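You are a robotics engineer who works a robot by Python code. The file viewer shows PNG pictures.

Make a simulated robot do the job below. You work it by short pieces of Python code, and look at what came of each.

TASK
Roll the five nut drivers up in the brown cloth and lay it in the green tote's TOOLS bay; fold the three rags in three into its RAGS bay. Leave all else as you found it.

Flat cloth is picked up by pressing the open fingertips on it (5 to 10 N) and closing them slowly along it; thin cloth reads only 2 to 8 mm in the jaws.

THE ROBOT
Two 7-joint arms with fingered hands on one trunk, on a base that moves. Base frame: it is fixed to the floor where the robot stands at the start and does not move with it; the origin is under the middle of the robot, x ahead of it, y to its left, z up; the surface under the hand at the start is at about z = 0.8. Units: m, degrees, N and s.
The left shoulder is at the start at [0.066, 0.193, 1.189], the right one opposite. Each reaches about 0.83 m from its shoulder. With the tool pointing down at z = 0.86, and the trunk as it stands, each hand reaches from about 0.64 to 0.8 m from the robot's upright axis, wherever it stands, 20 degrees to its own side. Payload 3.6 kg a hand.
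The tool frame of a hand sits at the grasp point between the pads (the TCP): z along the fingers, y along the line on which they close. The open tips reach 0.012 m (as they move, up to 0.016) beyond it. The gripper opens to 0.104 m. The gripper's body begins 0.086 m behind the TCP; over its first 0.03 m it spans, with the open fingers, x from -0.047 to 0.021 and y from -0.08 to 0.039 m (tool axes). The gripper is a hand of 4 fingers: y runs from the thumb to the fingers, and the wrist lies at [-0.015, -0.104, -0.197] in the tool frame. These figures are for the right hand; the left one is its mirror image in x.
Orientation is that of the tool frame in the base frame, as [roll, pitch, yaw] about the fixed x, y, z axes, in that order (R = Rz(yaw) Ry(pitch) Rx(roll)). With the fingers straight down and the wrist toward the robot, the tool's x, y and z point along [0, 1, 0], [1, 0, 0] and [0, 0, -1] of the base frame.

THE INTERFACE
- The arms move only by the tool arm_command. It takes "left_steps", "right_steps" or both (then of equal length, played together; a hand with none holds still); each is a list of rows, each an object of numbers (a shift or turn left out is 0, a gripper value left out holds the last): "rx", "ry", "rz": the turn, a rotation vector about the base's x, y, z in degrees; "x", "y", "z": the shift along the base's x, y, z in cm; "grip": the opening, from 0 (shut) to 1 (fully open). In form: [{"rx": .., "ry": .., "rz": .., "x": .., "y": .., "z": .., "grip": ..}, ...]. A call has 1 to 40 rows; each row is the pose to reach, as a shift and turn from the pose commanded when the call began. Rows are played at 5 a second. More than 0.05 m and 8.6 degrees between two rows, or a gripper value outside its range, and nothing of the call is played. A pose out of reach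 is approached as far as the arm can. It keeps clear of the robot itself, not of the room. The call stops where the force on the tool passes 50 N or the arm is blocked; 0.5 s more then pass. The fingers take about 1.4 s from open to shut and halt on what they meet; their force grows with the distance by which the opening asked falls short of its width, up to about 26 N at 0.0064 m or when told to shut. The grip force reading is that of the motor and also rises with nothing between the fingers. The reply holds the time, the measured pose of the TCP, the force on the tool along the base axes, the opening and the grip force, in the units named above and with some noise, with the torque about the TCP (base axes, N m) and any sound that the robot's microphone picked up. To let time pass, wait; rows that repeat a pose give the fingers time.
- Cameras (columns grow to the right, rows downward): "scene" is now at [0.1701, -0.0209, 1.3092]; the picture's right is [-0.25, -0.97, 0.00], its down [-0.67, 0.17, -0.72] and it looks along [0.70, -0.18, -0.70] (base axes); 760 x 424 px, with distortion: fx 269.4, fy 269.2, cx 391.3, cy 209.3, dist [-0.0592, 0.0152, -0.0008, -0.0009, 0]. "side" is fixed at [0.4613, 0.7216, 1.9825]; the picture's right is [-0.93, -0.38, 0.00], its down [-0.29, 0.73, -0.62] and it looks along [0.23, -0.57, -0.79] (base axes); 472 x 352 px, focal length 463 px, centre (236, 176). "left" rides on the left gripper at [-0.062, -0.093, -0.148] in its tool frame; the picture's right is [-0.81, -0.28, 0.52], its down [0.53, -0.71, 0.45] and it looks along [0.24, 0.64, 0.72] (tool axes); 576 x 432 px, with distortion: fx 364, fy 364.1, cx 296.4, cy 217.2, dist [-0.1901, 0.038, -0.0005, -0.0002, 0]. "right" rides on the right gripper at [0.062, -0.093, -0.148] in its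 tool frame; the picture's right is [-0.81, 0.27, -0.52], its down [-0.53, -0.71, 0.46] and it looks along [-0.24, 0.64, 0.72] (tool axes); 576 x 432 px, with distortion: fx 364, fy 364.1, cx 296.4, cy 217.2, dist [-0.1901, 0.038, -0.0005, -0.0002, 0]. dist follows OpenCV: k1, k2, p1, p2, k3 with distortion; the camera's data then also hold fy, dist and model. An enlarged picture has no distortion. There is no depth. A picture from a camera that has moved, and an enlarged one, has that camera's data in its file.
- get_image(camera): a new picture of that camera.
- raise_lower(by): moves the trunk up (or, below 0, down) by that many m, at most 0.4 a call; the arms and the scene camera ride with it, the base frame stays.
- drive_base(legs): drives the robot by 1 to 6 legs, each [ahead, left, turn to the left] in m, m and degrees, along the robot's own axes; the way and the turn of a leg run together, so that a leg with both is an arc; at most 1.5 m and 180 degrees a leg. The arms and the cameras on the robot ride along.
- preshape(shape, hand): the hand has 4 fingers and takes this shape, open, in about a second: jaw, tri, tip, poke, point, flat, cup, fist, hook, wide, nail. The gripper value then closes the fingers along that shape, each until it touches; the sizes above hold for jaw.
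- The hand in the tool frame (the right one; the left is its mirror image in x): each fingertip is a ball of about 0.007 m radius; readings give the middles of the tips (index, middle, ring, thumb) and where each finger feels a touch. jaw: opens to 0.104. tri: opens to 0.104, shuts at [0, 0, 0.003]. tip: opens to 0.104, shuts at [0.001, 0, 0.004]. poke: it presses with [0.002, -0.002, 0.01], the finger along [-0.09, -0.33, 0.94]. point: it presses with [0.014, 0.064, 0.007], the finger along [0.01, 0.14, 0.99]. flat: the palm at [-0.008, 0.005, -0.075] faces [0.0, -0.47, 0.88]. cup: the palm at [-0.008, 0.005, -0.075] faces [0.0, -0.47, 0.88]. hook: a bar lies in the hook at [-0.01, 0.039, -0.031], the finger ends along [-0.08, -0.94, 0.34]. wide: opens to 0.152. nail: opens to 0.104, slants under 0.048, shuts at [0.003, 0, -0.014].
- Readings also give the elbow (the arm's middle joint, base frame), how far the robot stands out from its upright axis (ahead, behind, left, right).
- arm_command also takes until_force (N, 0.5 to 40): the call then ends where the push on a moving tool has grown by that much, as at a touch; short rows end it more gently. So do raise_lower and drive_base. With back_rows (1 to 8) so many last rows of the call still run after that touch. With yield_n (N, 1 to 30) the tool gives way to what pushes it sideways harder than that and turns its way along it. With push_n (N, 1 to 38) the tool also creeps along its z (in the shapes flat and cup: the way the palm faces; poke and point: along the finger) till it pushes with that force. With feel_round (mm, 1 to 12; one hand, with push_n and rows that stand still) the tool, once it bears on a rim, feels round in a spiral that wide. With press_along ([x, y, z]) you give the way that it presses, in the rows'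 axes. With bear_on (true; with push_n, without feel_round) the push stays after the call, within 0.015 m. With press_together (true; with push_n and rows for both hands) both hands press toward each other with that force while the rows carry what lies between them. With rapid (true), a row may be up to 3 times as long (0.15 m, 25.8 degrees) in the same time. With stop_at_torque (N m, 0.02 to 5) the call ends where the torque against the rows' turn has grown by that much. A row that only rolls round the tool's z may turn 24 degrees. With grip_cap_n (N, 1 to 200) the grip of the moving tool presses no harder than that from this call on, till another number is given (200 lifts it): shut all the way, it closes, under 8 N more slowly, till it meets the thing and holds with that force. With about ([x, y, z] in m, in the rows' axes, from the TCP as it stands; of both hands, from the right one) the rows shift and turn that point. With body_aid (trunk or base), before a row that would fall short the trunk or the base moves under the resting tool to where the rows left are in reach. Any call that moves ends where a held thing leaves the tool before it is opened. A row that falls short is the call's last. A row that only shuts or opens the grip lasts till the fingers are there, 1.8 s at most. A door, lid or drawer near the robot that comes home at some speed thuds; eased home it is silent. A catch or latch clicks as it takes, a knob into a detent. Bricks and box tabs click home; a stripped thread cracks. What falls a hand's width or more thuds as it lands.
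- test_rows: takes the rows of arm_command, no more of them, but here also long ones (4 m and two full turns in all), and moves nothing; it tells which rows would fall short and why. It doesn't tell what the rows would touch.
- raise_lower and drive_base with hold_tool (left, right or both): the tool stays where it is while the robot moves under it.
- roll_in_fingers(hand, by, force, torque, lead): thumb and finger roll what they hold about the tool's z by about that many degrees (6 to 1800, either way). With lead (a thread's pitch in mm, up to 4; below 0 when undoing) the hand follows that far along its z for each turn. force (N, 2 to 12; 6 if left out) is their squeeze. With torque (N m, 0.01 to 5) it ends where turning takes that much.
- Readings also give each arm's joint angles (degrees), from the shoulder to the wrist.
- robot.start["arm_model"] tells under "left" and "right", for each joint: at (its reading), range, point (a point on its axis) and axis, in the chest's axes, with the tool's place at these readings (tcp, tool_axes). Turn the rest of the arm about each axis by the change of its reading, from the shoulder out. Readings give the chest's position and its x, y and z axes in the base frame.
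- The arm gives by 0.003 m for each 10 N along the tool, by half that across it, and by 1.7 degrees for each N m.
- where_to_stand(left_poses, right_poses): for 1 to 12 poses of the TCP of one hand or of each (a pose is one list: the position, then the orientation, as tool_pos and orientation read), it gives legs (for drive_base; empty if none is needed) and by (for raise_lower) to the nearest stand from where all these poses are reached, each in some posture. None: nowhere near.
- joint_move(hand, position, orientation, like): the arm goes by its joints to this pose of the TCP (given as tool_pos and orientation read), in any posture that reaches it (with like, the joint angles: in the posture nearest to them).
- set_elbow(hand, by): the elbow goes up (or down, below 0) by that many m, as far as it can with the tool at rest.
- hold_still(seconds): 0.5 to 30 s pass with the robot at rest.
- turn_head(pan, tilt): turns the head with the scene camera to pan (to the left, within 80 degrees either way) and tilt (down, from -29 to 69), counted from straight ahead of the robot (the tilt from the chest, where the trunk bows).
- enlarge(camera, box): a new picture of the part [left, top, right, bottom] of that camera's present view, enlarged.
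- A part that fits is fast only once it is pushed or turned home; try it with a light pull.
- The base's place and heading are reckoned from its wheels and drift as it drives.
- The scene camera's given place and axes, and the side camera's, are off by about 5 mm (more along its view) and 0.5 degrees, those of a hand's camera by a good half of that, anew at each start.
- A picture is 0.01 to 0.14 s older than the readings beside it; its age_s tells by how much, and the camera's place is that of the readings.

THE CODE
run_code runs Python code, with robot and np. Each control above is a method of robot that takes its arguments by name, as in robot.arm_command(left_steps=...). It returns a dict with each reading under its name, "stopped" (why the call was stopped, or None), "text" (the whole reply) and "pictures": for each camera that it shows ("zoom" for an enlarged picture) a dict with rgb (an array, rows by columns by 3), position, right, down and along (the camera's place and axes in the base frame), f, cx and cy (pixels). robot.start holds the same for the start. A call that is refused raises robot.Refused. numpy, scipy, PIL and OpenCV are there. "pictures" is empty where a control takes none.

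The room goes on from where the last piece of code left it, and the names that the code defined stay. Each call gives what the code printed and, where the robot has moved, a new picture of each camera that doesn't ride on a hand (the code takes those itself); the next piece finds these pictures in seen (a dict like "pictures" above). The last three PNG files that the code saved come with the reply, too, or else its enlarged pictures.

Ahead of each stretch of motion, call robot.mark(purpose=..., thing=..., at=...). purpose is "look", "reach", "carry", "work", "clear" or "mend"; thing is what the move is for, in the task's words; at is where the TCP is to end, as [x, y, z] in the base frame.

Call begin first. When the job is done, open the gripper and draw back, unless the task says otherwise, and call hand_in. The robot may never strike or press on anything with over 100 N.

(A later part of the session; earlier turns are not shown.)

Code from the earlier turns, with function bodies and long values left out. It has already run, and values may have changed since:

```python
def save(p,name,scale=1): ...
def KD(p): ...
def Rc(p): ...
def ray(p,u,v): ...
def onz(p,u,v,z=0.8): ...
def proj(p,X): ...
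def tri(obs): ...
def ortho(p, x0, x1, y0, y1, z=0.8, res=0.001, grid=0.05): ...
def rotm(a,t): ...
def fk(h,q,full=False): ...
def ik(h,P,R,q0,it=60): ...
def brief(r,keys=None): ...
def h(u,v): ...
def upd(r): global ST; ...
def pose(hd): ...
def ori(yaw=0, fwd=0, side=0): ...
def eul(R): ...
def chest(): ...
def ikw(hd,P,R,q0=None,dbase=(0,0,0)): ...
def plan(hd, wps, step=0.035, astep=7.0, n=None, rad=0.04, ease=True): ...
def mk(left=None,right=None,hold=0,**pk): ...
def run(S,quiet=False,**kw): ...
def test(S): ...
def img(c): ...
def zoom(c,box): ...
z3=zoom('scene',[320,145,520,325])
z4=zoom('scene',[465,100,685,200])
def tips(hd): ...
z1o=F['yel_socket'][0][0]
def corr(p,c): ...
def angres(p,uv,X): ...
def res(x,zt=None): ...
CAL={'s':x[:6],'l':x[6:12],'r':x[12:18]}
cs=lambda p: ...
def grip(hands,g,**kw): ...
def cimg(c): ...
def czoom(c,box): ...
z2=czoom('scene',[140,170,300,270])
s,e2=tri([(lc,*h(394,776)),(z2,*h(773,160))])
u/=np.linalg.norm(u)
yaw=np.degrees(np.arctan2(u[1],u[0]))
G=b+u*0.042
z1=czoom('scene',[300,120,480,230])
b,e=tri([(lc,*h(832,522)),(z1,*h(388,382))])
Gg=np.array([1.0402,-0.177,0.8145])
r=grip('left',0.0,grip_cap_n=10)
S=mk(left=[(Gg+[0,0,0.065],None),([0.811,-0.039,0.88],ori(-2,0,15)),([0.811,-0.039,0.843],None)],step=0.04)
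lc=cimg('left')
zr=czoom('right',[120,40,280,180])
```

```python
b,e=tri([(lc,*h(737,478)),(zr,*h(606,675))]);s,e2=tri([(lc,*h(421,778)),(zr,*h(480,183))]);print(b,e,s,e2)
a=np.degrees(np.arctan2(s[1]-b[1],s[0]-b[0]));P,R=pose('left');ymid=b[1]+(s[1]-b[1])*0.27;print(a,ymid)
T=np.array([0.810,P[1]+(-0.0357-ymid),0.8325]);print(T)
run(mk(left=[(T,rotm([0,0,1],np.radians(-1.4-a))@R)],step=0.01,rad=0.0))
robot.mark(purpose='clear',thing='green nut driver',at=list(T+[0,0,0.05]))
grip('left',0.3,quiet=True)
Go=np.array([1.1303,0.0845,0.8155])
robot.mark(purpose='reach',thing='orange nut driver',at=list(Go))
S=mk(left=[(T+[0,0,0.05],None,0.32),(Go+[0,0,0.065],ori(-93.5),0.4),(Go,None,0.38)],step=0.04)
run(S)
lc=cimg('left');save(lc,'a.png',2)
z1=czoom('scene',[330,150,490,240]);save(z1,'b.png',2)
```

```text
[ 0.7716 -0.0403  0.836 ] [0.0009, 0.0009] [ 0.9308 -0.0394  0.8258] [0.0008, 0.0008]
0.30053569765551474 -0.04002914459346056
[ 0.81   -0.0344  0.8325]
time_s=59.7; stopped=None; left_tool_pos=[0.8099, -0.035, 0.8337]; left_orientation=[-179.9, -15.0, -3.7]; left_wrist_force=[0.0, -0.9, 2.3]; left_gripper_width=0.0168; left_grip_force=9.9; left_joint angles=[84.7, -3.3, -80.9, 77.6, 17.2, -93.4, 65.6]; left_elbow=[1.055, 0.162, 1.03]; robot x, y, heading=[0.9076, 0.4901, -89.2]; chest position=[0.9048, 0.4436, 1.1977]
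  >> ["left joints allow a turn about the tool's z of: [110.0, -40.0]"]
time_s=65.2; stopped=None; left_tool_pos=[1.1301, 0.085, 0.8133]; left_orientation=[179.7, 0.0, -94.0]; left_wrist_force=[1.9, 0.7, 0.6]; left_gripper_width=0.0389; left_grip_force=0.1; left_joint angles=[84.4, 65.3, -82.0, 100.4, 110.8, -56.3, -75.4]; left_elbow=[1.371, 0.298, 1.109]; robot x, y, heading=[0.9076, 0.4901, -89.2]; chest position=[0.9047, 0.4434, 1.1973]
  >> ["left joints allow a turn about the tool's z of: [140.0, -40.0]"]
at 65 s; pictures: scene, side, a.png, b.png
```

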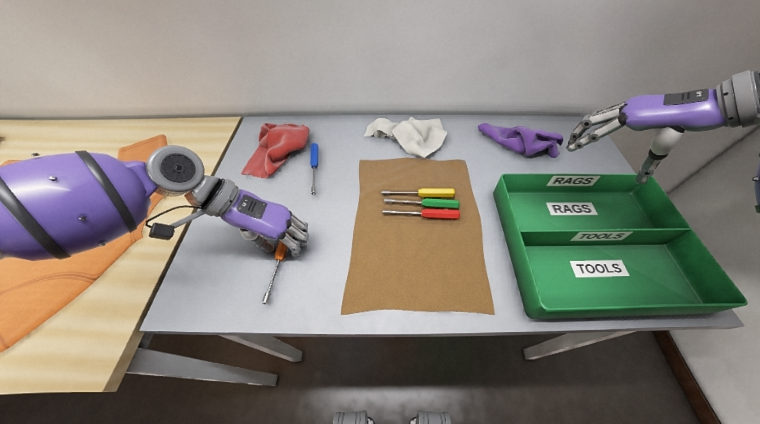

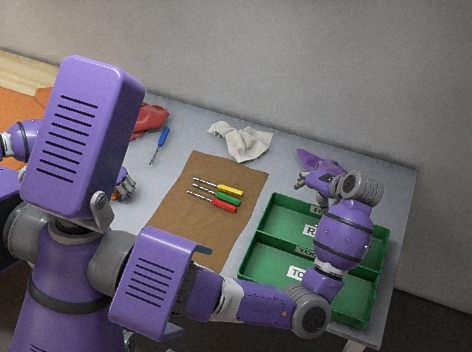

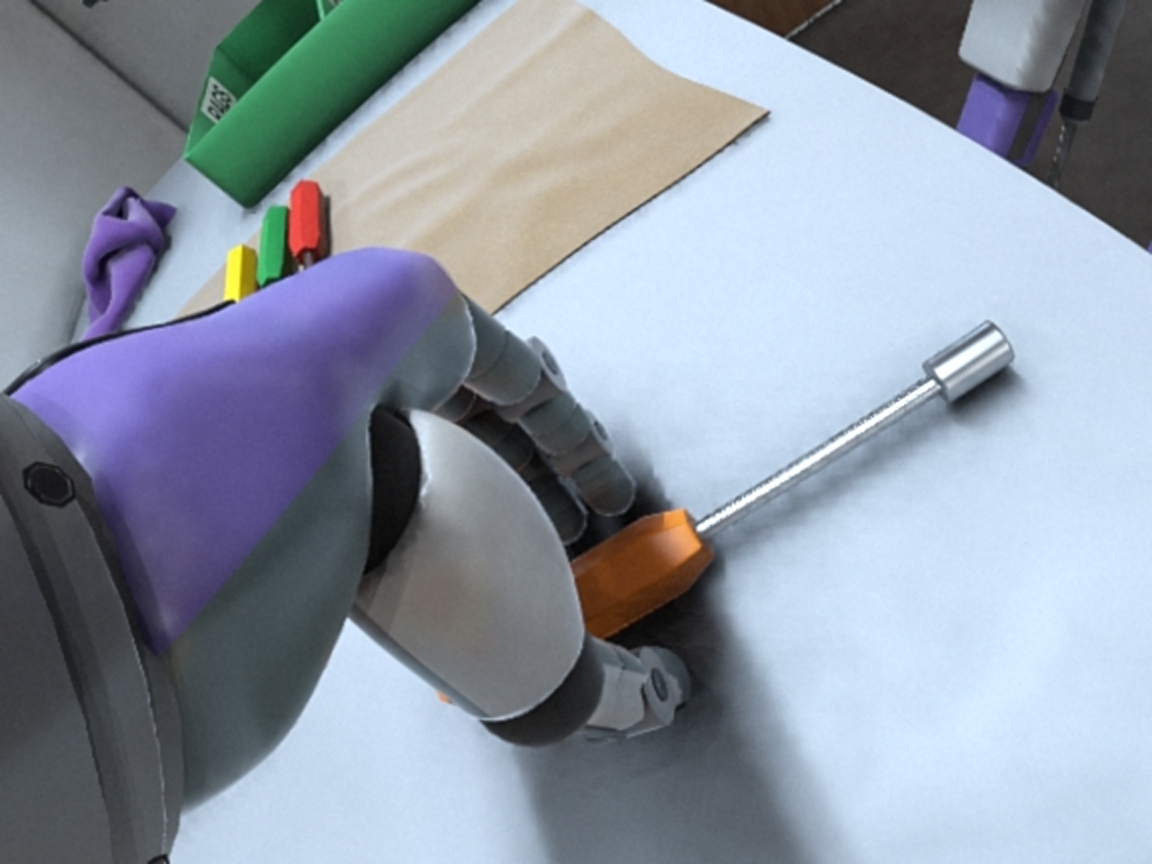

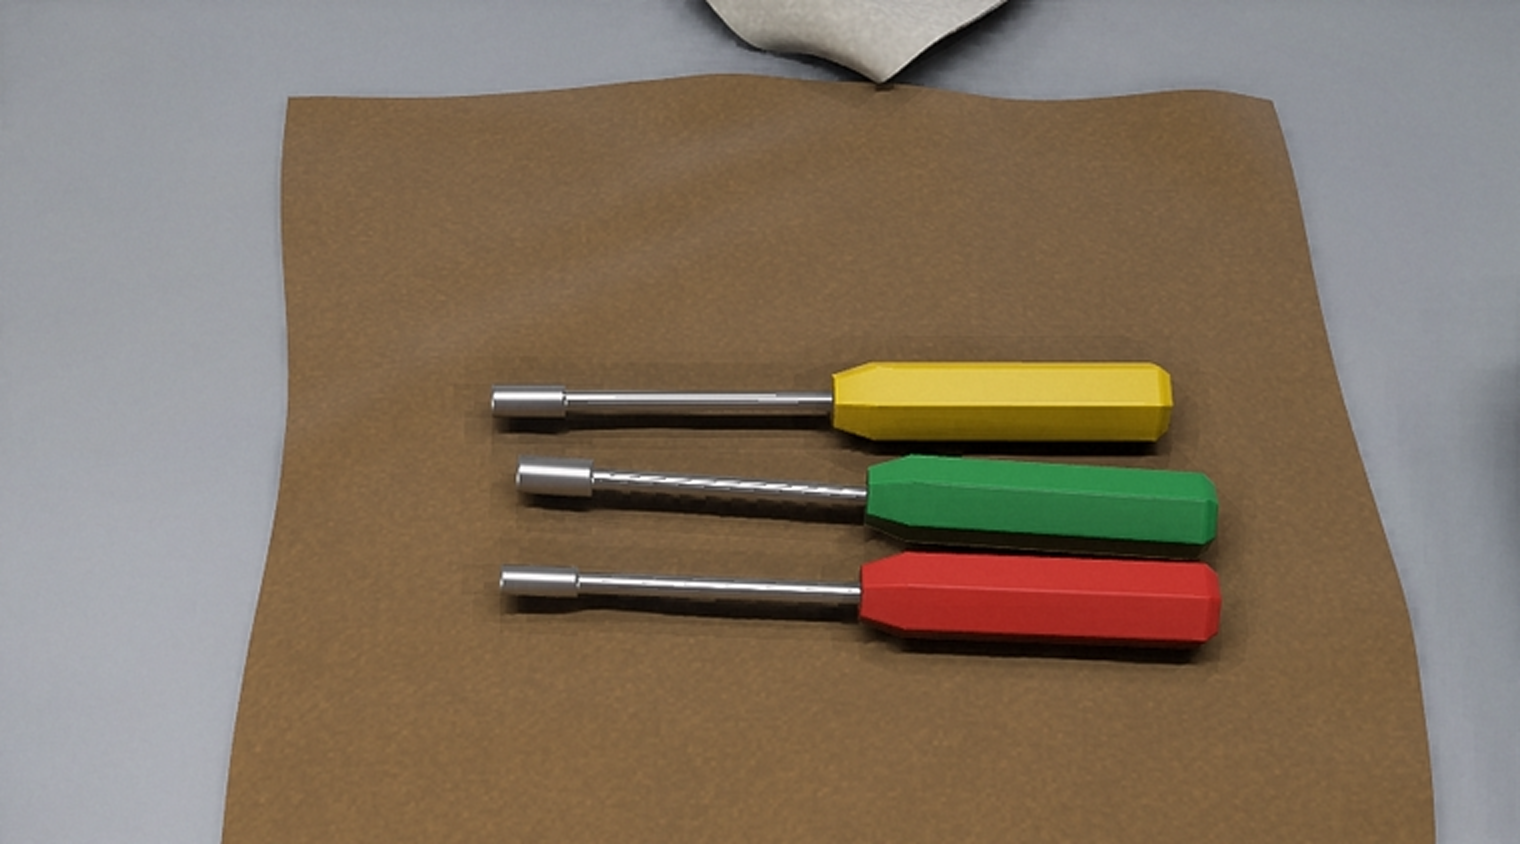

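```python
for n,a,b in (('yel',(1168,402),(528,402)),('grn',(1213,513),(553,476)),('red',(1216,605),(540,581))): print(n,onz(z1,*h(*a),0.8115),onz(z1,*h(*b),0.8115))
r=grip('left',0.0,grip_cap_n=10);print(r['left_fingertips'])
assert 0.010<r['left_gripper_width']<0.026
robot.mark(purpose='carry',thing='orange nut driver',at=[0.897,-0.024,0.829])
S=mk(left=[(Go+[0,0,0.065],None),([0.897,-0.024,0.88],ori(-4)),([0.897,-0.024,0.842],None)],step=0.04);run(S)
lc=cimg('left');save(lc,'a.png',2)
zr=czoom('right',[120,30,280,170]);save(zr,'b.png',2)
```

```text
yel [ 0.7696 -0.0631  0.8115] [ 0.9276 -0.0613  0.8115]
grn [ 0.7629 -0.0293  0.8115] [ 0.921  -0.0385  0.8115]
red [ 0.7657 -0.0028  0.8115] [ 0.9234 -0.0077  0.8115]
time_s=66.9; stopped=None; left_tool_pos=[1.1301, 0.0848, 0.8136]; left_orientation=[179.8, -0.1, -93.9]; left_wrist_force=[1.5, 0.8, 1.2]; left_gripper_width=0.0163; left_grip_force=10.1; left_joint angles=[84.5, 65.3, -82.1, 100.5, 110.7, -56.2, -75.2]; left_elbow=[1.371, 0.298, 1.109]; robot x, y, heading=[0.9076, 0.4901, -89.2]; chest position=[0.9047, 0.4433, 1.1972]
  >> ["left joints allow a turn about the tool's z of: [140.0, -40.0]"]
[[-0.0046, 0.0133, 0.0042], [0.0107, 0.0129, 0.0044], [0.0276, 0.011, 0.0007], [-0.0004, -0.0173, 0.0034]]
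time_s=70.8; stopped=None; left_tool_pos=[0.8973, -0.0241, 0.842]; left_orientation=[-179.6, 0.0, -3.7]; left_wrist_force=[0.2, 0.1, -0.5]; left_gripper_width=0.0156; left_grip_force=9.6; left_joint angles=[87.7, 22.5, -83.5, 102.7, 27.8, -81.2, 76.3]; left_elbow=[1.195, 0.1661, 1.048]; robot x, y, heading=[0.9076, 0.4901, -89.2]; chest position=[0.9047, 0.4434, 1.1976]
  >> ["left joints allow a turn about the tool's z of: [150.0, -130.0]"]
at 71 s; pictures: scene, side, a.png, b.png
```

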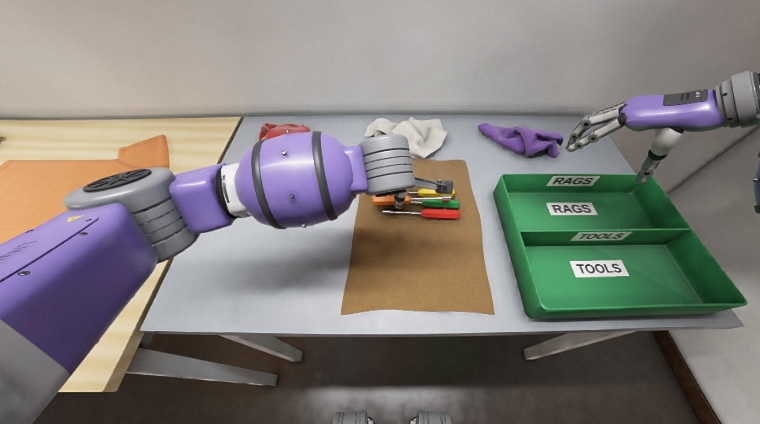

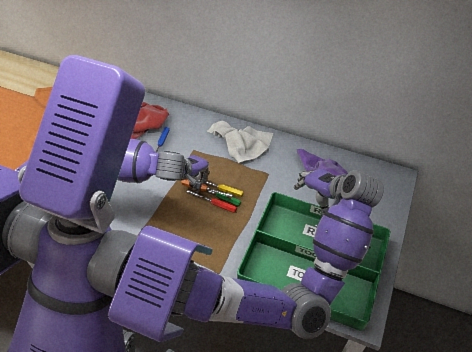

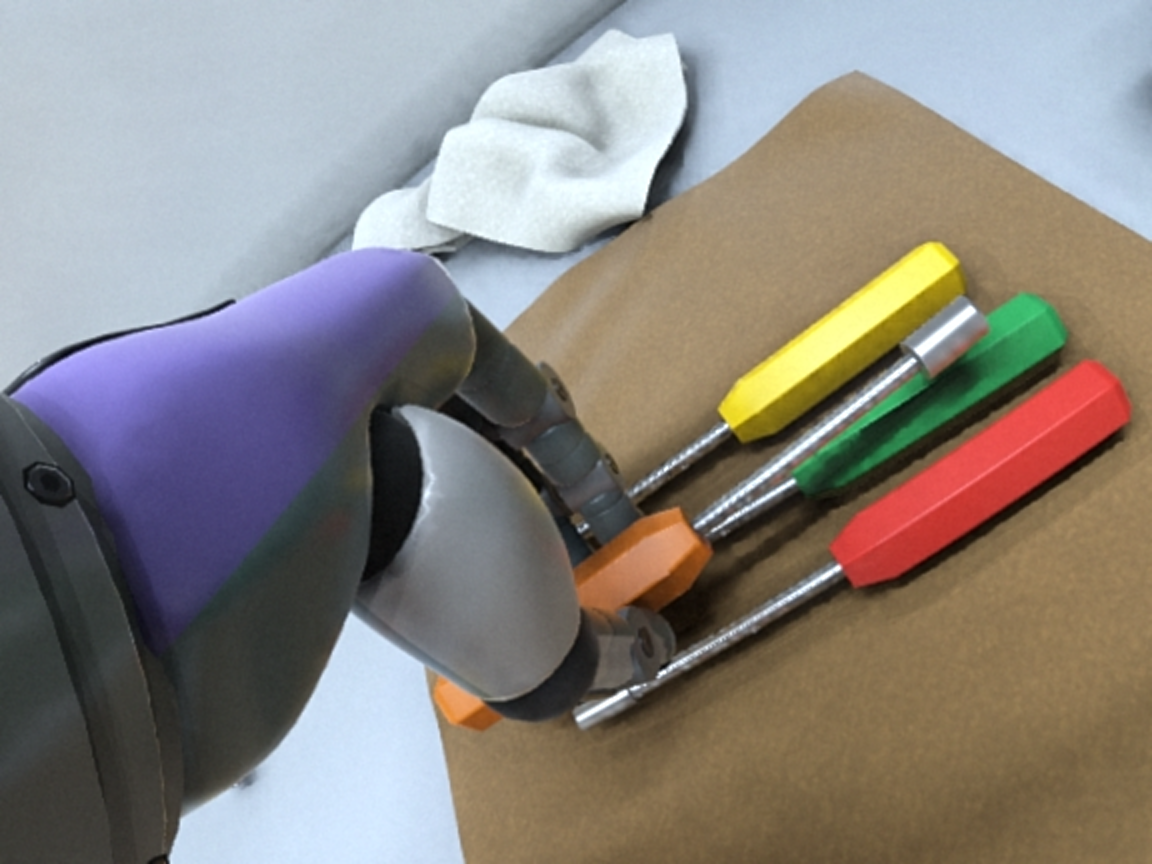

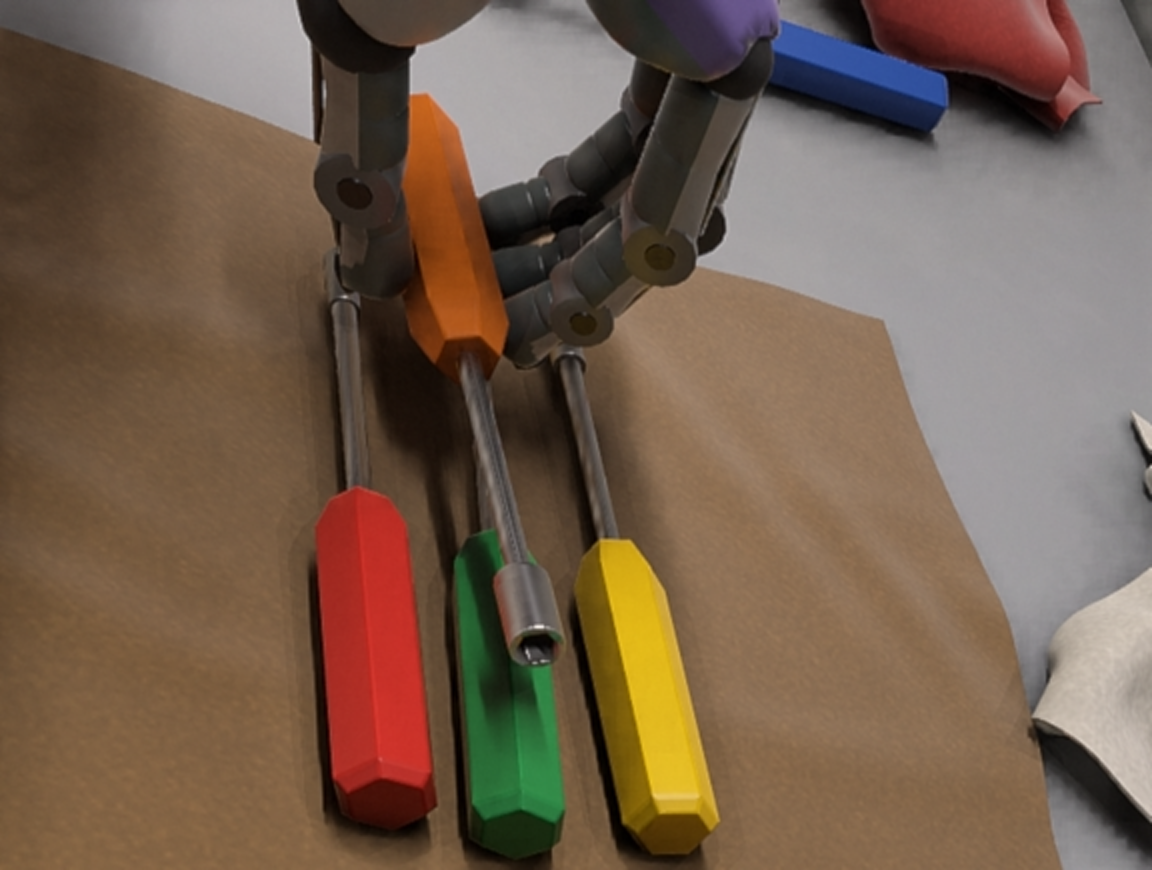

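```python
s,e=tri([(lc,*h(945,336)),(zr,*h(528,607))]);b,e2=tri([(lc,*h(700,528)),(zr,*h(467,355))]);print(b,e,s,e2)
a=np.degrees(np.arctan2(b[1]-s[1],b[0]-s[0]));P,R=pose('left');ymid=b[1]+np.tan(np.radians(a))*(P[0]-b[0]);print(a,ymid)
T=np.array([0.897,P[1]+(-0.022-ymid),0.8275]);print(T)
run(mk(left=[(T,rotm([0,0,1],np.radians(-2.6-a))@R)],step=0.01,rad=0.0))
robot.mark(purpose='clear',thing='orange nut driver',at=list(T+[0,0,0.05]))
grip('left',0.27,quiet=True)
Gb=np.array([1.1113,-0.167,0.8145])
for t in (12,15,18): print(t,ikw('left',Gb,ori(-80,0,t)))
robot.mark(purpose='reach',thing='blue nut driver',at=list(Gb))
S=mk(left=[(T+[0,0,0.055],None,0.3),(Gb+[0,0,0.07],ori(-80,0,15),0.38),(Gb+[0,0,0.03],None,0.38)],step=0.04)
test(S);run(S)
lc=cimg('left');save(lc,'a.png',2)
z1=czoom('scene',[330,150,490,240]);save(z1,'b.png',2)
```

```text
[ 0.872  -0.0232  0.8396] [0.0003, 0.0003] [ 0.7979 -0.0263  0.8409] [0.0007, 0.0007]
2.395380125730233 -0.022107101227354035
[ 0.897  -0.024   0.8275]
time_s=71.7; stopped=None; left_tool_pos=[0.8969, -0.0248, 0.8276]; left_orientation=[179.9, 0.0, -8.9]; left_wrist_force=[0.5, 0.2, -0.2]; left_gripper_width=0.0149; left_grip_force=9.8; left_joint angles=[86.8, 23.8, -84.6, 101.8, 27.2, -75.5, 72.2]; left_elbow=[1.201, 0.17, 1.044]; robot x, y, heading=[0.9076, 0.4901, -89.2]; chest position=[0.9047, 0.4434, 1.1977]
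  >> ["left joints allow a turn about the tool's z of: [140.0, -130.0]"]
12 (array([ 85.,  21., -38.,  35.,  79., -70., -91.]), np.float64(0.0002), array([1.196, 0.163, 1.054]))
15 (array([ 82.,  23., -39.,  42.,  79., -68., -89.]), np.float64(0.0), array([1.209, 0.175, 1.043]))
18 (array([ 80.,  26., -39.,  48.,  79., -65., -87.]), np.float64(0.0), array([1.22 , 0.185, 1.034]))
every row is in reach
left fingertips at the last pose, as now bent (base frame): [[1.09, -0.165, 0.839], [1.093, -0.181, 0.843], [1.094, -0.197, 0.85], [1.133, -0.163, 0.841]]
time_s=76.6; stopped=None; left_tool_pos=[1.1109, -0.1665, 0.8441]; left_orientation=[180.0, -15.1, -79.8]; left_wrist_force=[0.8, 0.4, 0.8]; left_gripper_width=0.0374; left_grip_force=0.1; left_joint angles=[94.2, 32.5, -73.0, 48.2, 107.1, -56.9, -84.3]; left_elbow=[1.246, 0.17, 1.092]; robot x, y, heading=[0.9076, 0.4901, -89.2]; chest position=[0.9047, 0.4434, 1.1978]
  >> ["left joints allow a turn about the tool's z of: [20.0, -30.0]"]
at 77 s; pictures: scene, side, a.png, b.png
```

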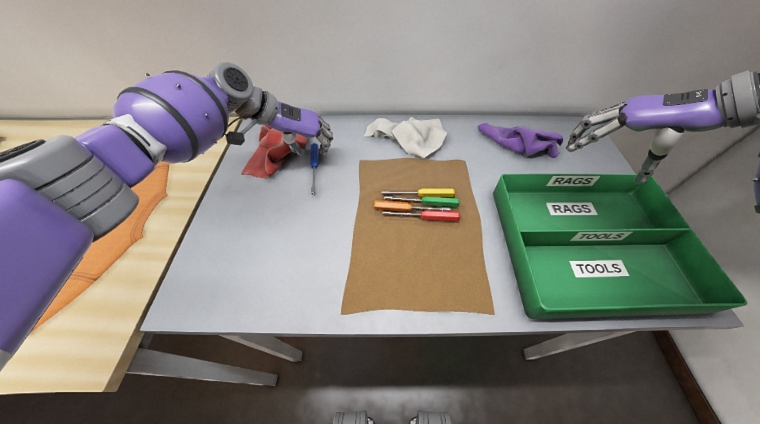

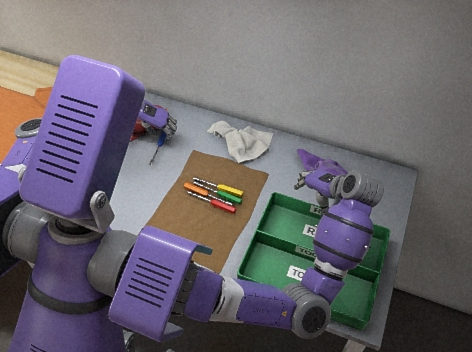

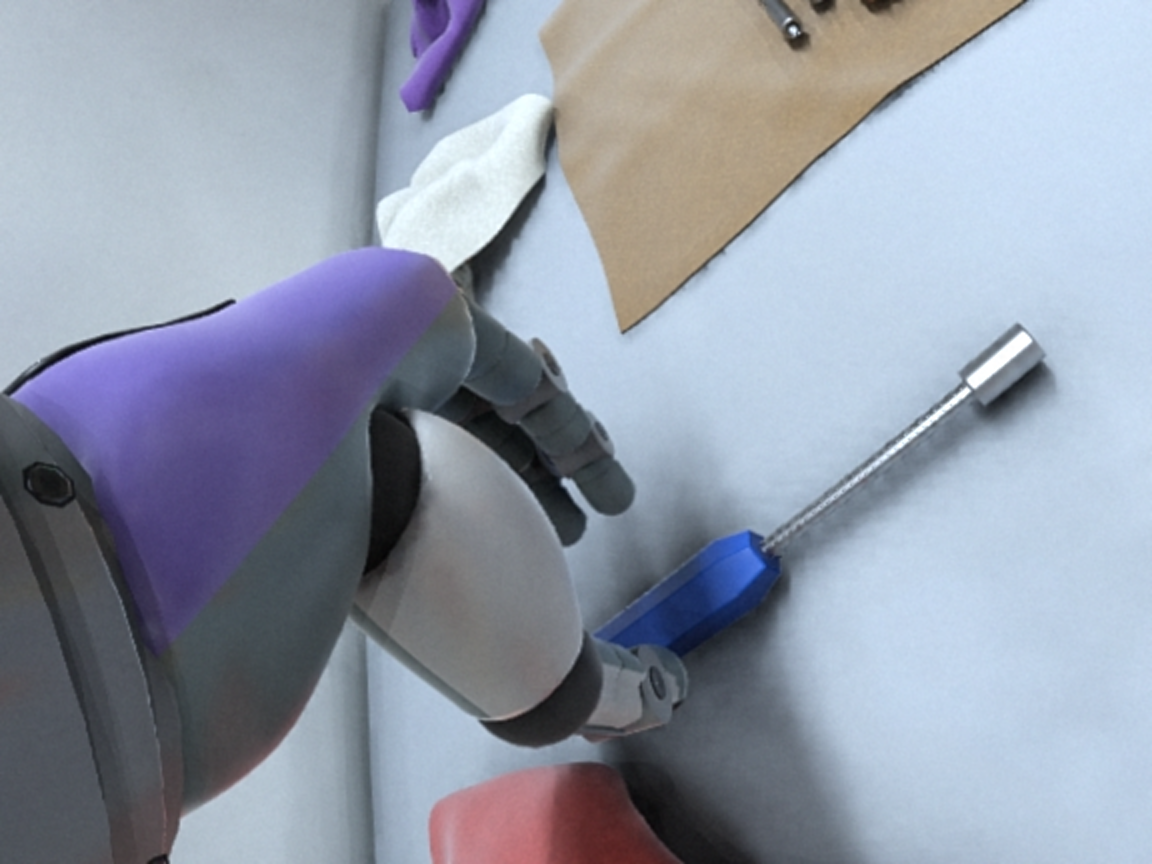

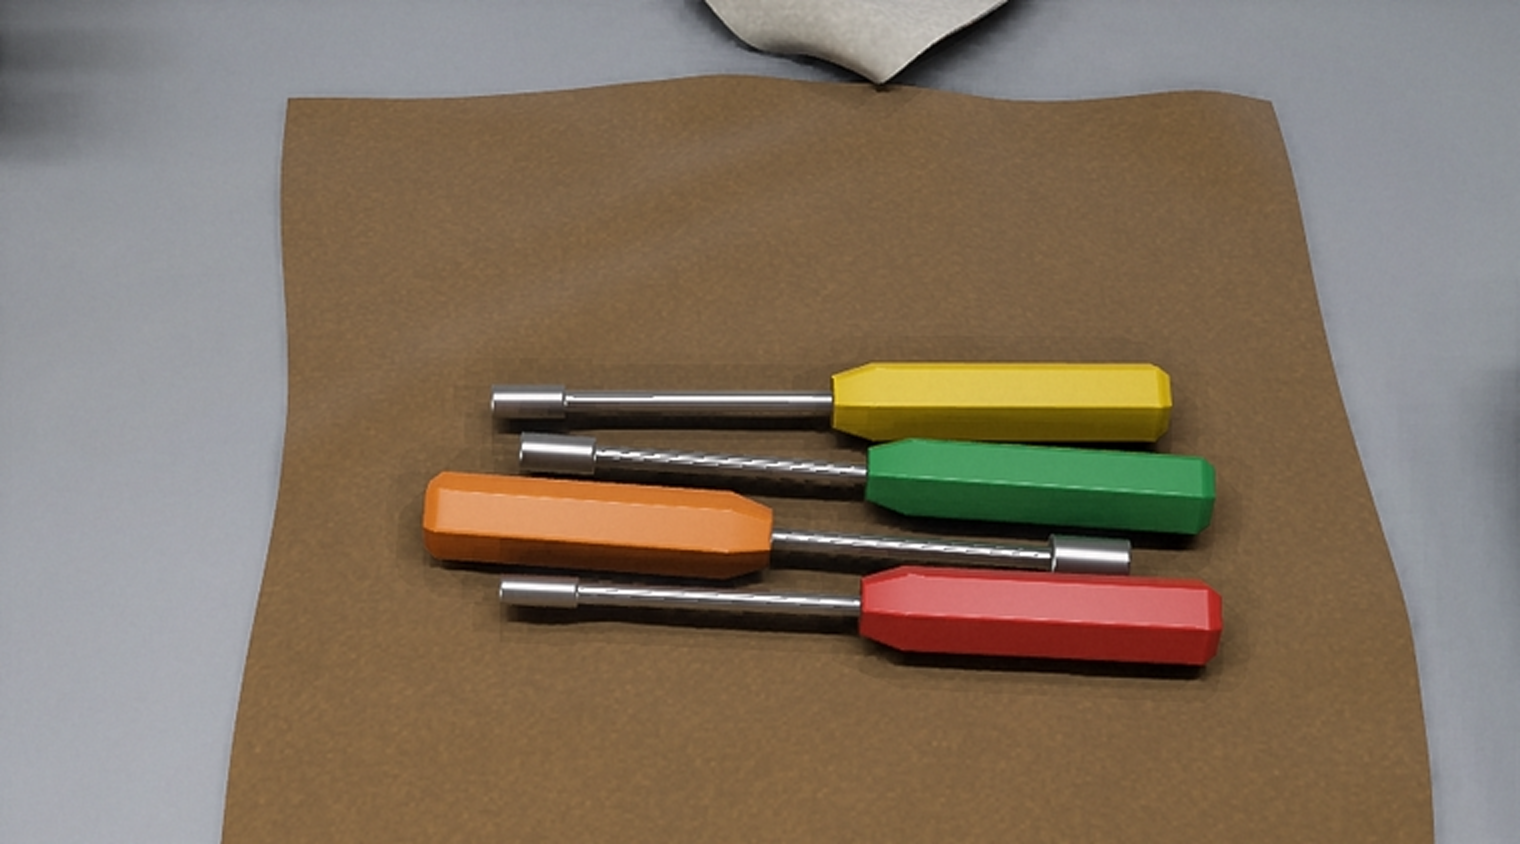

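```python
for n,a,b in (('yel',(1168,402),(528,402)),('grn',(1211,495),(558,453)),('red',(1218,625),(540,592)),('org',(428,515),(1090,555))): print(n,onz(z1,*h(*a),0.8115),onz(z1,*h(*b),0.8115))
print(onz(lc,*h(768,549),0.81),onz(lc,*h(1003,364),0.809))
Gb=np.array([1.1108,-0.168,0.8145])
run(mk(left=[(Gb,ori(-80.5,0,13),0.36)],step=0.02,rad=0.02),quiet=True)
r=grip('left',0.0,grip_cap_n=10);print(r['left_fingertips'])
assert 0.010<r['left_gripper_width']<0.026
robot.mark(purpose='carry',thing='blue nut driver',at=[0.897,-0.053,0.833])
S=mk(left=[(Gb+[0,0,0.07],None),([0.897,-0.053,0.885],ori(-4,0,13)),([0.897,-0.053,0.846],None)],step=0.04);run(S)
lc=cimg('left');save(lc,'a.png',2)
zr=czoom('right',[120,30,280,170]);save(zr,'b.png',2)
```

```text
yel [ 0.7693 -0.0636  0.8115] [ 0.9276 -0.0618  0.8115]
grn [ 0.7624 -0.0351  0.8115] [ 0.9198 -0.046   0.8115]
red [0.7657 0.0024 0.8115] [ 0.9232 -0.005   0.8115]
org [ 0.9506 -0.0269  0.8115] [ 0.7933 -0.0171  0.8115]
[ 1.1073 -0.1404  0.81  ] [ 1.0947 -0.0669  0.809 ]
time_s=79.3; stopped=None; left_tool_pos=[1.1113, -0.1677, 0.8148]; left_orientation=[-179.8, -13.1, -80.7]; left_wrist_force=[1.0, 0.5, 1.2]; left_gripper_width=0.0149; left_grip_force=9.4; left_joint angles=[92.9, 26.6, -71.3, 36.2, 108.6, -59.7, -91.8]; left_elbow=[1.217, 0.16, 1.081]; robot x, y, heading=[0.9076, 0.4901, -89.2]; chest position=[0.9047, 0.4434, 1.1978]
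  >> ["left joints allow a turn about the tool's z of: [0.0, -30.0]"]
[[-0.0061, 0.0132, 0.0043], [0.0116, 0.0134, 0.0045], [0.0267, 0.0086, 0.0003], [-0.0006, -0.0183, 0.0035]]
time_s=82.8; stopped=None; left_tool_pos=[0.8969, -0.0534, 0.8454]; left_orientation=[180.0, -12.7, -4.1]; left_wrist_force=[0.2, -0.4, -0.8]; left_gripper_width=0.0146; left_grip_force=10.0; left_joint angles=[96.4, 14.0, -91.9, 91.6, 31.3, -85.4, 73.4]; left_elbow=[1.149, 0.139, 1.081]; robot x, y, heading=[0.9076, 0.4901, -89.2]; chest position=[0.9046, 0.4432, 1.1973]
  >> ["left joints allow a turn about the tool's z of: [120.0, -90.0]"]
at 83 s; pictures: scene, side, a.png, b.png
```

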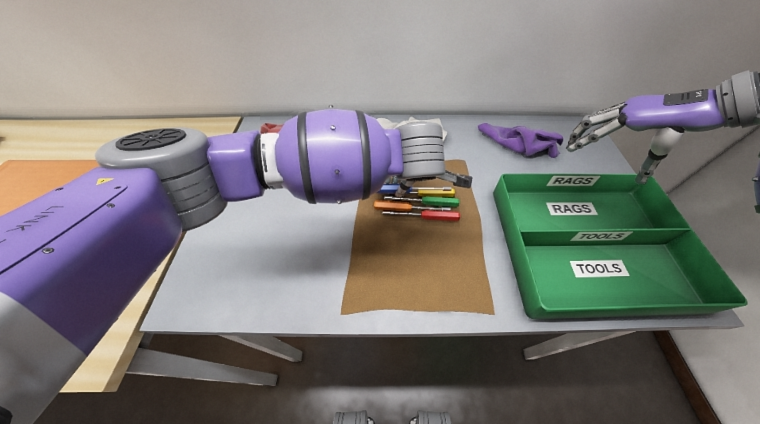

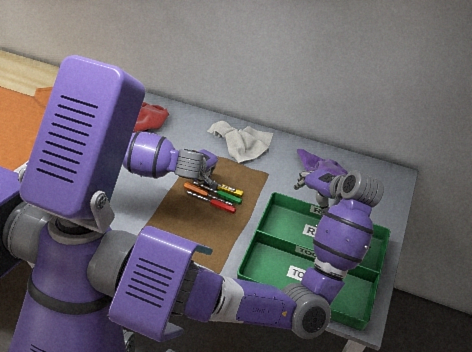

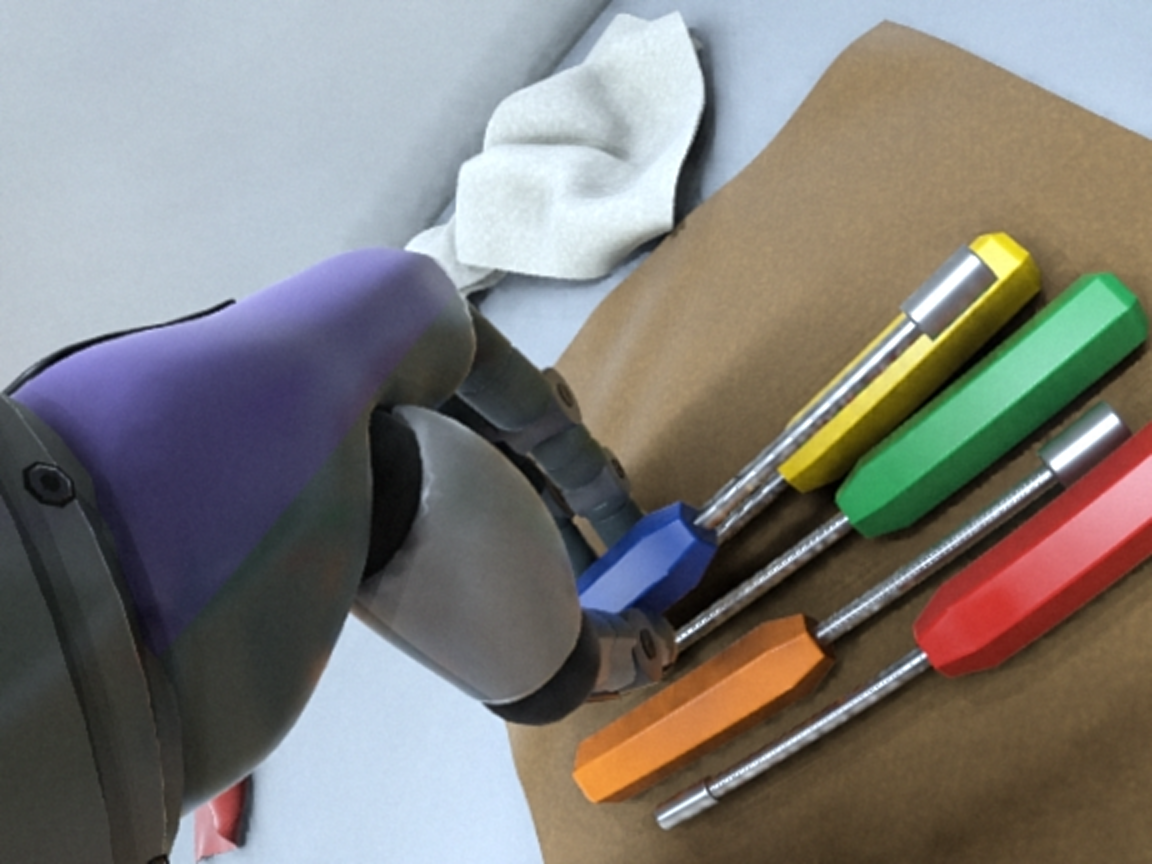

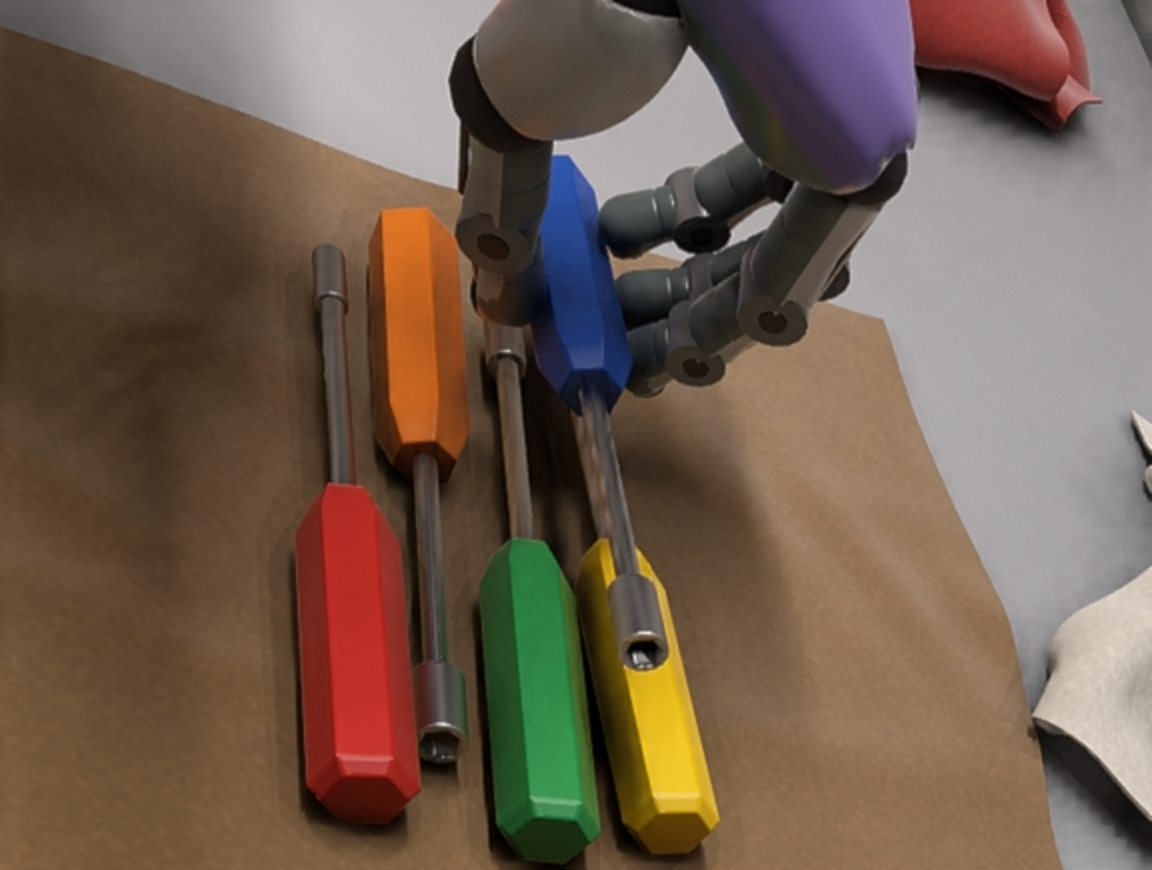

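```python
s,e=tri([(lc,*h(948,293)),(zr,*h(637,617))]);b,e2=tri([(lc,*h(703,525)),(zr,*h(590,390))]);print(b,e,s,e2)
a=np.degrees(np.arctan2(b[1]-s[1],b[0]-s[0]));P,R=pose('left');ymid=b[1]+np.tan(np.radians(a))*(P[0]-b[0]);print(a,ymid)
T=np.array([0.897,P[1]+(-0.0532-ymid),P[2]-((b[2]+s[2])/2-0.8265)]);print(T)
run(mk(left=[(T,rotm([0,0,1],np.radians(-1.7-a))@R)],step=0.008,rad=0.0))
robot.mark(purpose='clear',thing='blue nut driver',at=list(T+[0,0,0.05]))
grip('left',0.25,quiet=True)
robot.mark(purpose='reach',thing='far edge of the brown cloth',at=[0.965,-0.155,0.812])
S=mk(left=[(T+[0,0,0.055],None,0.3),([0.97,-0.15,0.875],ori(-10,0,-5),0.35)],step=0.04)
run(S)
lc=cimg('left');save(lc,'a.png',2)
z1=czoom('scene',[330,150,490,240]);save(z1,'b.png',2)
zr=czoom('right',[120,30,280,170]);save(zr,'c.png',2)
```

```text
[ 0.87   -0.0501  0.8411] [0.0003, 0.0003] [ 0.7952 -0.0467  0.8469] [0.0007, 0.0007]
-2.6348932821721784 -0.05133005361149936
[ 0.897  -0.0553  0.8279]
time_s=83.6; stopped=None; left_tool_pos=[0.8973, -0.0557, 0.8281]; left_orientation=[-179.9, -12.7, -3.0]; left_wrist_force=[-0.3, -0.2, -0.4]; left_gripper_width=0.0146; left_grip_force=9.8; left_joint angles=[94.6, 13.1, -92.5, 88.9, 29.8, -84.2, 74.2]; left_elbow=[1.145, 0.141, 1.072]; robot x, y, heading=[0.9076, 0.4901, -89.2]; chest position=[0.9046, 0.4432, 1.1974]
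  >> ["left joints allow a turn about the tool's z of: [120.0, -80.0]"]
time_s=86.6; stopped=None; left_tool_pos=[0.9705, -0.1496, 0.8749]; left_orientation=[-180.0, 4.8, -9.8]; left_wrist_force=[0.2, 0.3, -0.1]; left_gripper_width=0.0355; left_grip_force=0.0; left_joint angles=[97.0, 27.3, -81.1, 78.6, 49.6, -56.4, 49.3]; left_elbow=[1.219, 0.155, 1.097]; robot x, y, heading=[0.9076, 0.4901, -89.2]; chest position=[0.9046, 0.4434, 1.1979]
  >> ["left joints allow a turn about the tool's z of: [70.0, -90.0]"]
at 87 s; pictures: scene, side, a.png, b.png, c.png
```

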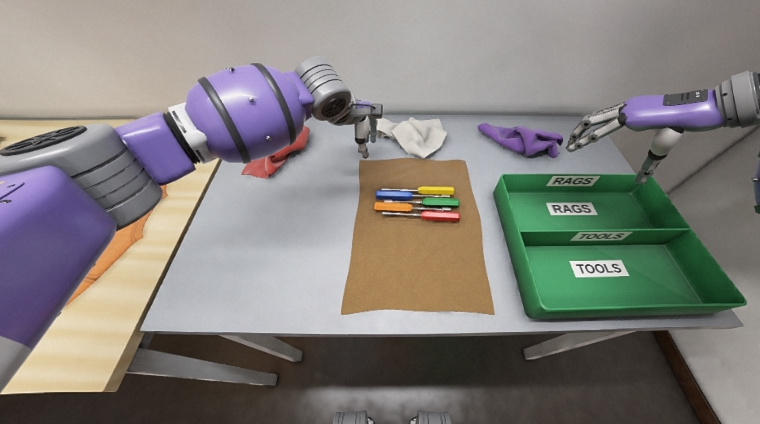

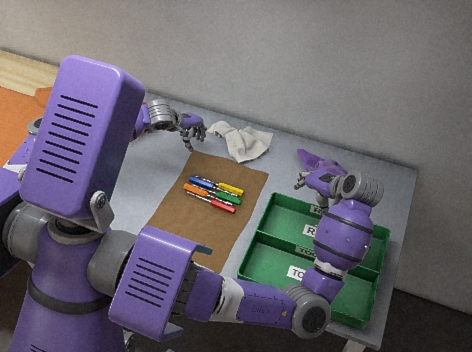

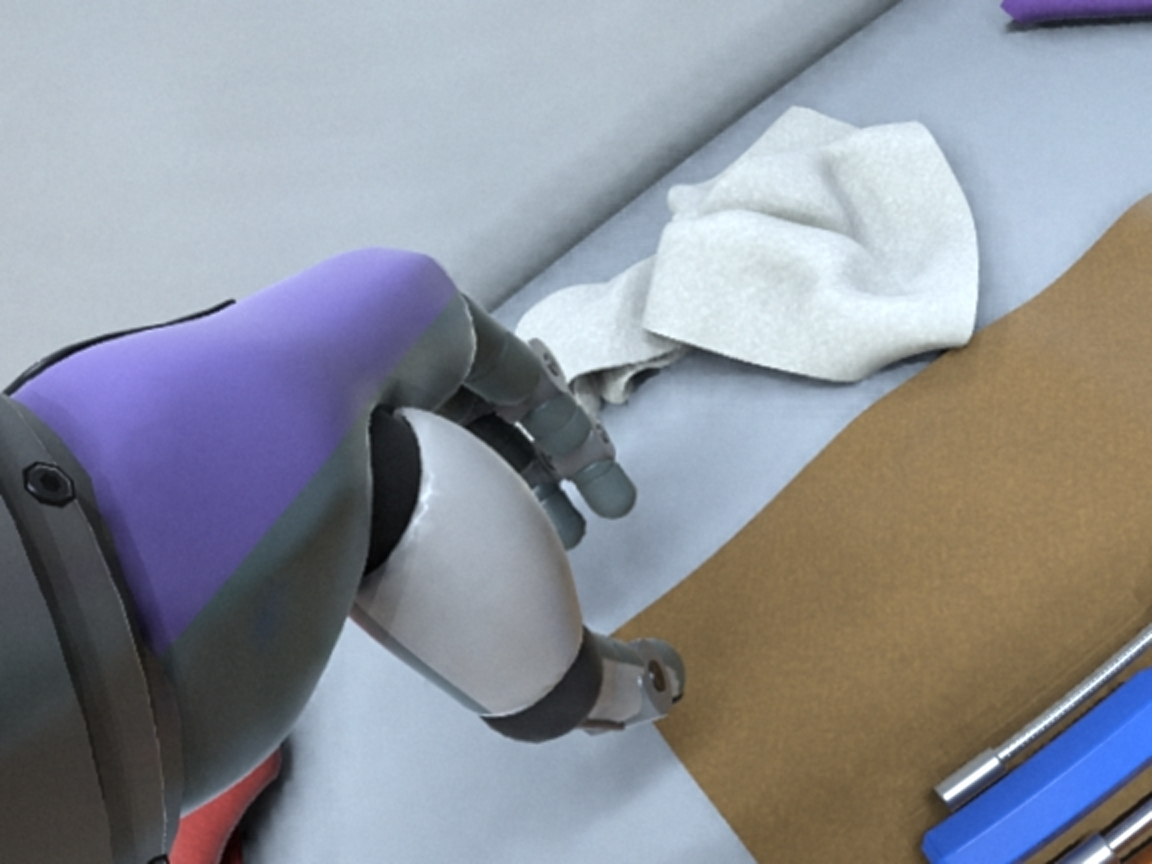

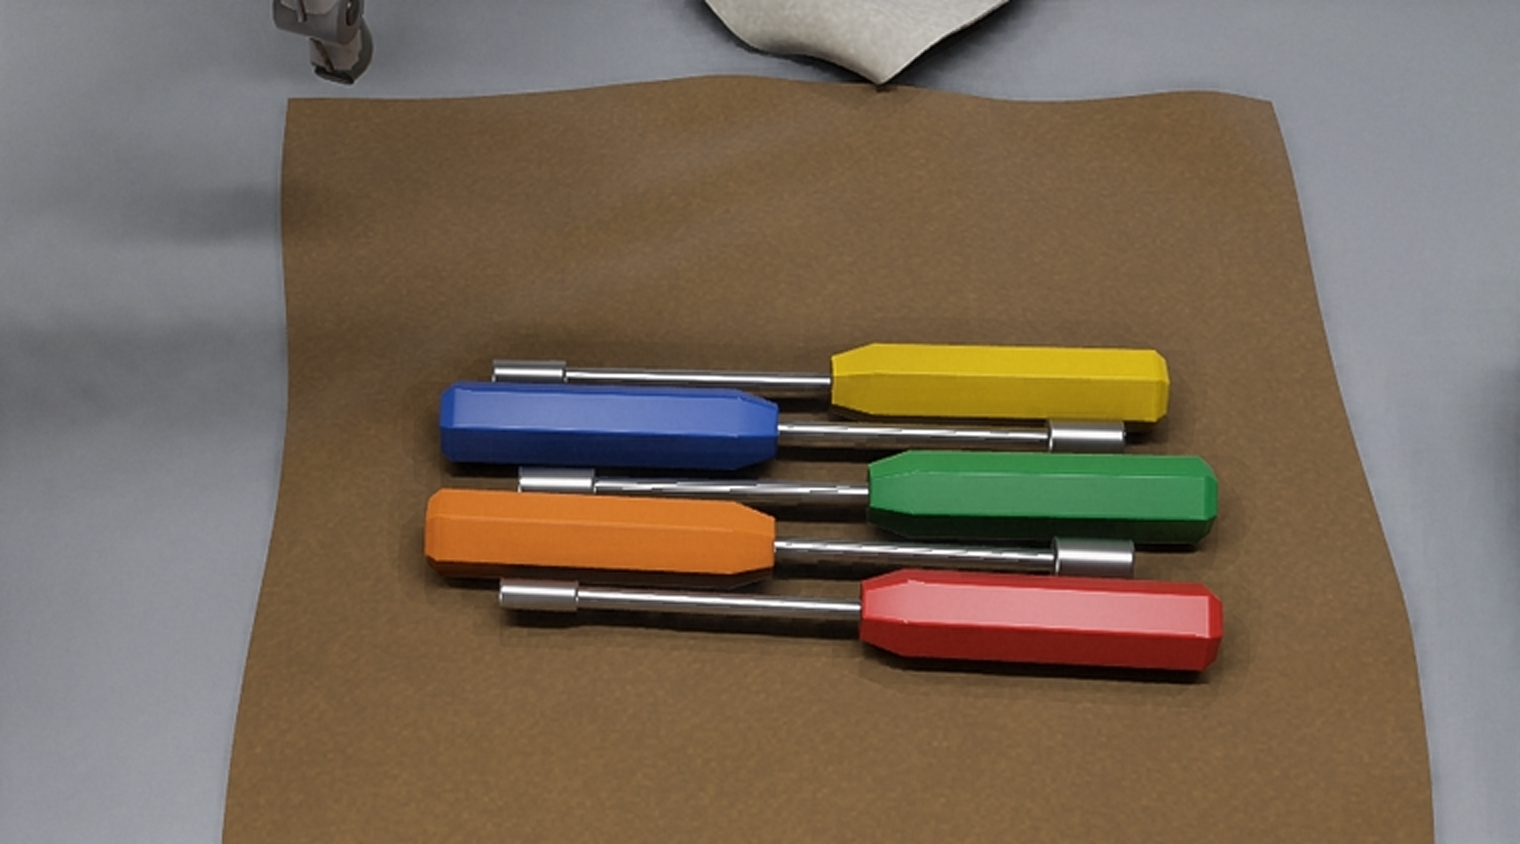

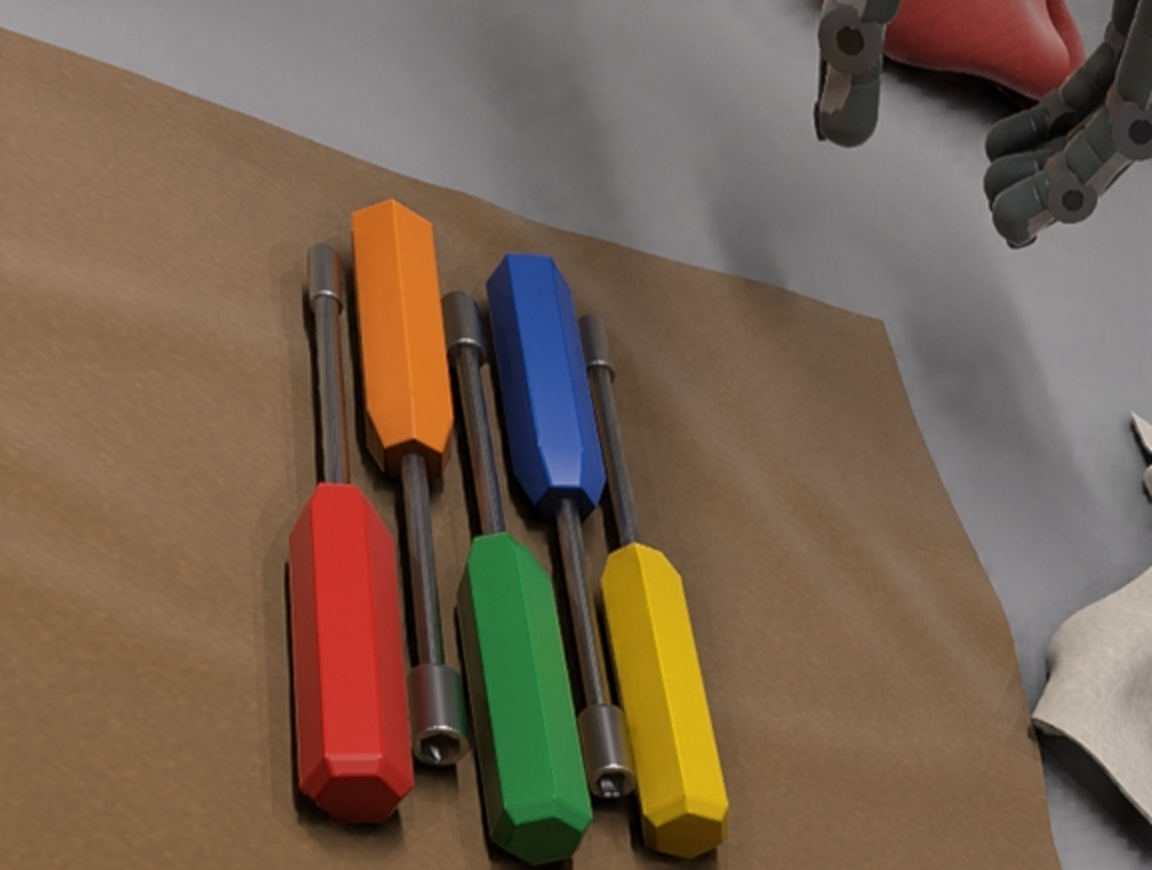

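```python
sc=corr(seen['scene'],CAL['s']);rc=cimg('right')
z3c=cs(z3);z4c=cs(z4)
print('rim far-left',tri([(z3c,*h(1142,138)),(rc,*h(508,420))]),'divider-left top',tri([(z3c,*h(1222,401)),(rc,*h(204,400))]))
print('floor at divider',onz(z3c,*h(1245,472),0.803))
for n,uv in (('nearL',(533,312)),('nearR',(745,303)),('farR',(651,176)),('farL',(501,176)),('divL',(521,231)),('divR',(691,229))): print(n,onz(sc,*uv,0.862))
RL=ori(0,1,-4);RR=ori(0,1,4)
PL=np.array([0.967,-0.149,0.817]);PR=np.array([0.756,-0.150,0.817])
robot.mark(purpose='reach',thing='far edge of the brown cloth',at=list(PR))
S=mk(left=[(PL+[0,0,0.03],RL,0.35),(PL,)],right=[([0.73,-0.15,0.95],ori(10,1,4),0.5),(PR+[0,0,0.05],RR,0.35),(PR,)],step=0.035)
test(S)
```

```text
rim far-left (array([ 0.6718, -0.072 ,  0.8662]), [0.0001, 0.0001]) divider-left top (array([0.671 , 0.0678, 0.8644]), [0.0008, 0.0008])
floor at divider [0.6368 0.0687 0.803 ]
nearL [0.6861 0.2155 0.862 ]
nearR [0.3257 0.2029 0.862 ]
farR [ 0.3279 -0.0781  0.862 ]
farL [ 0.6754 -0.0711  0.862 ]
divL [0.6678 0.0671 0.862 ]
divR [0.3237 0.061  0.862 ]
every row is in reach
left fingertips at the last pose, as now bent (base frame): [[0.96, -0.174, 0.814], [0.977, -0.174, 0.813], [0.993, -0.175, 0.814], [0.966, -0.123, 0.813]]
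right fingertips at the last pose, as now bent (base frame): [[0.762, -0.207, 0.816], [0.745, -0.208, 0.813], [0.728, -0.209, 0.816], [0.756, -0.09, 0.814]]
at 87 s; pictures: scene, side
```

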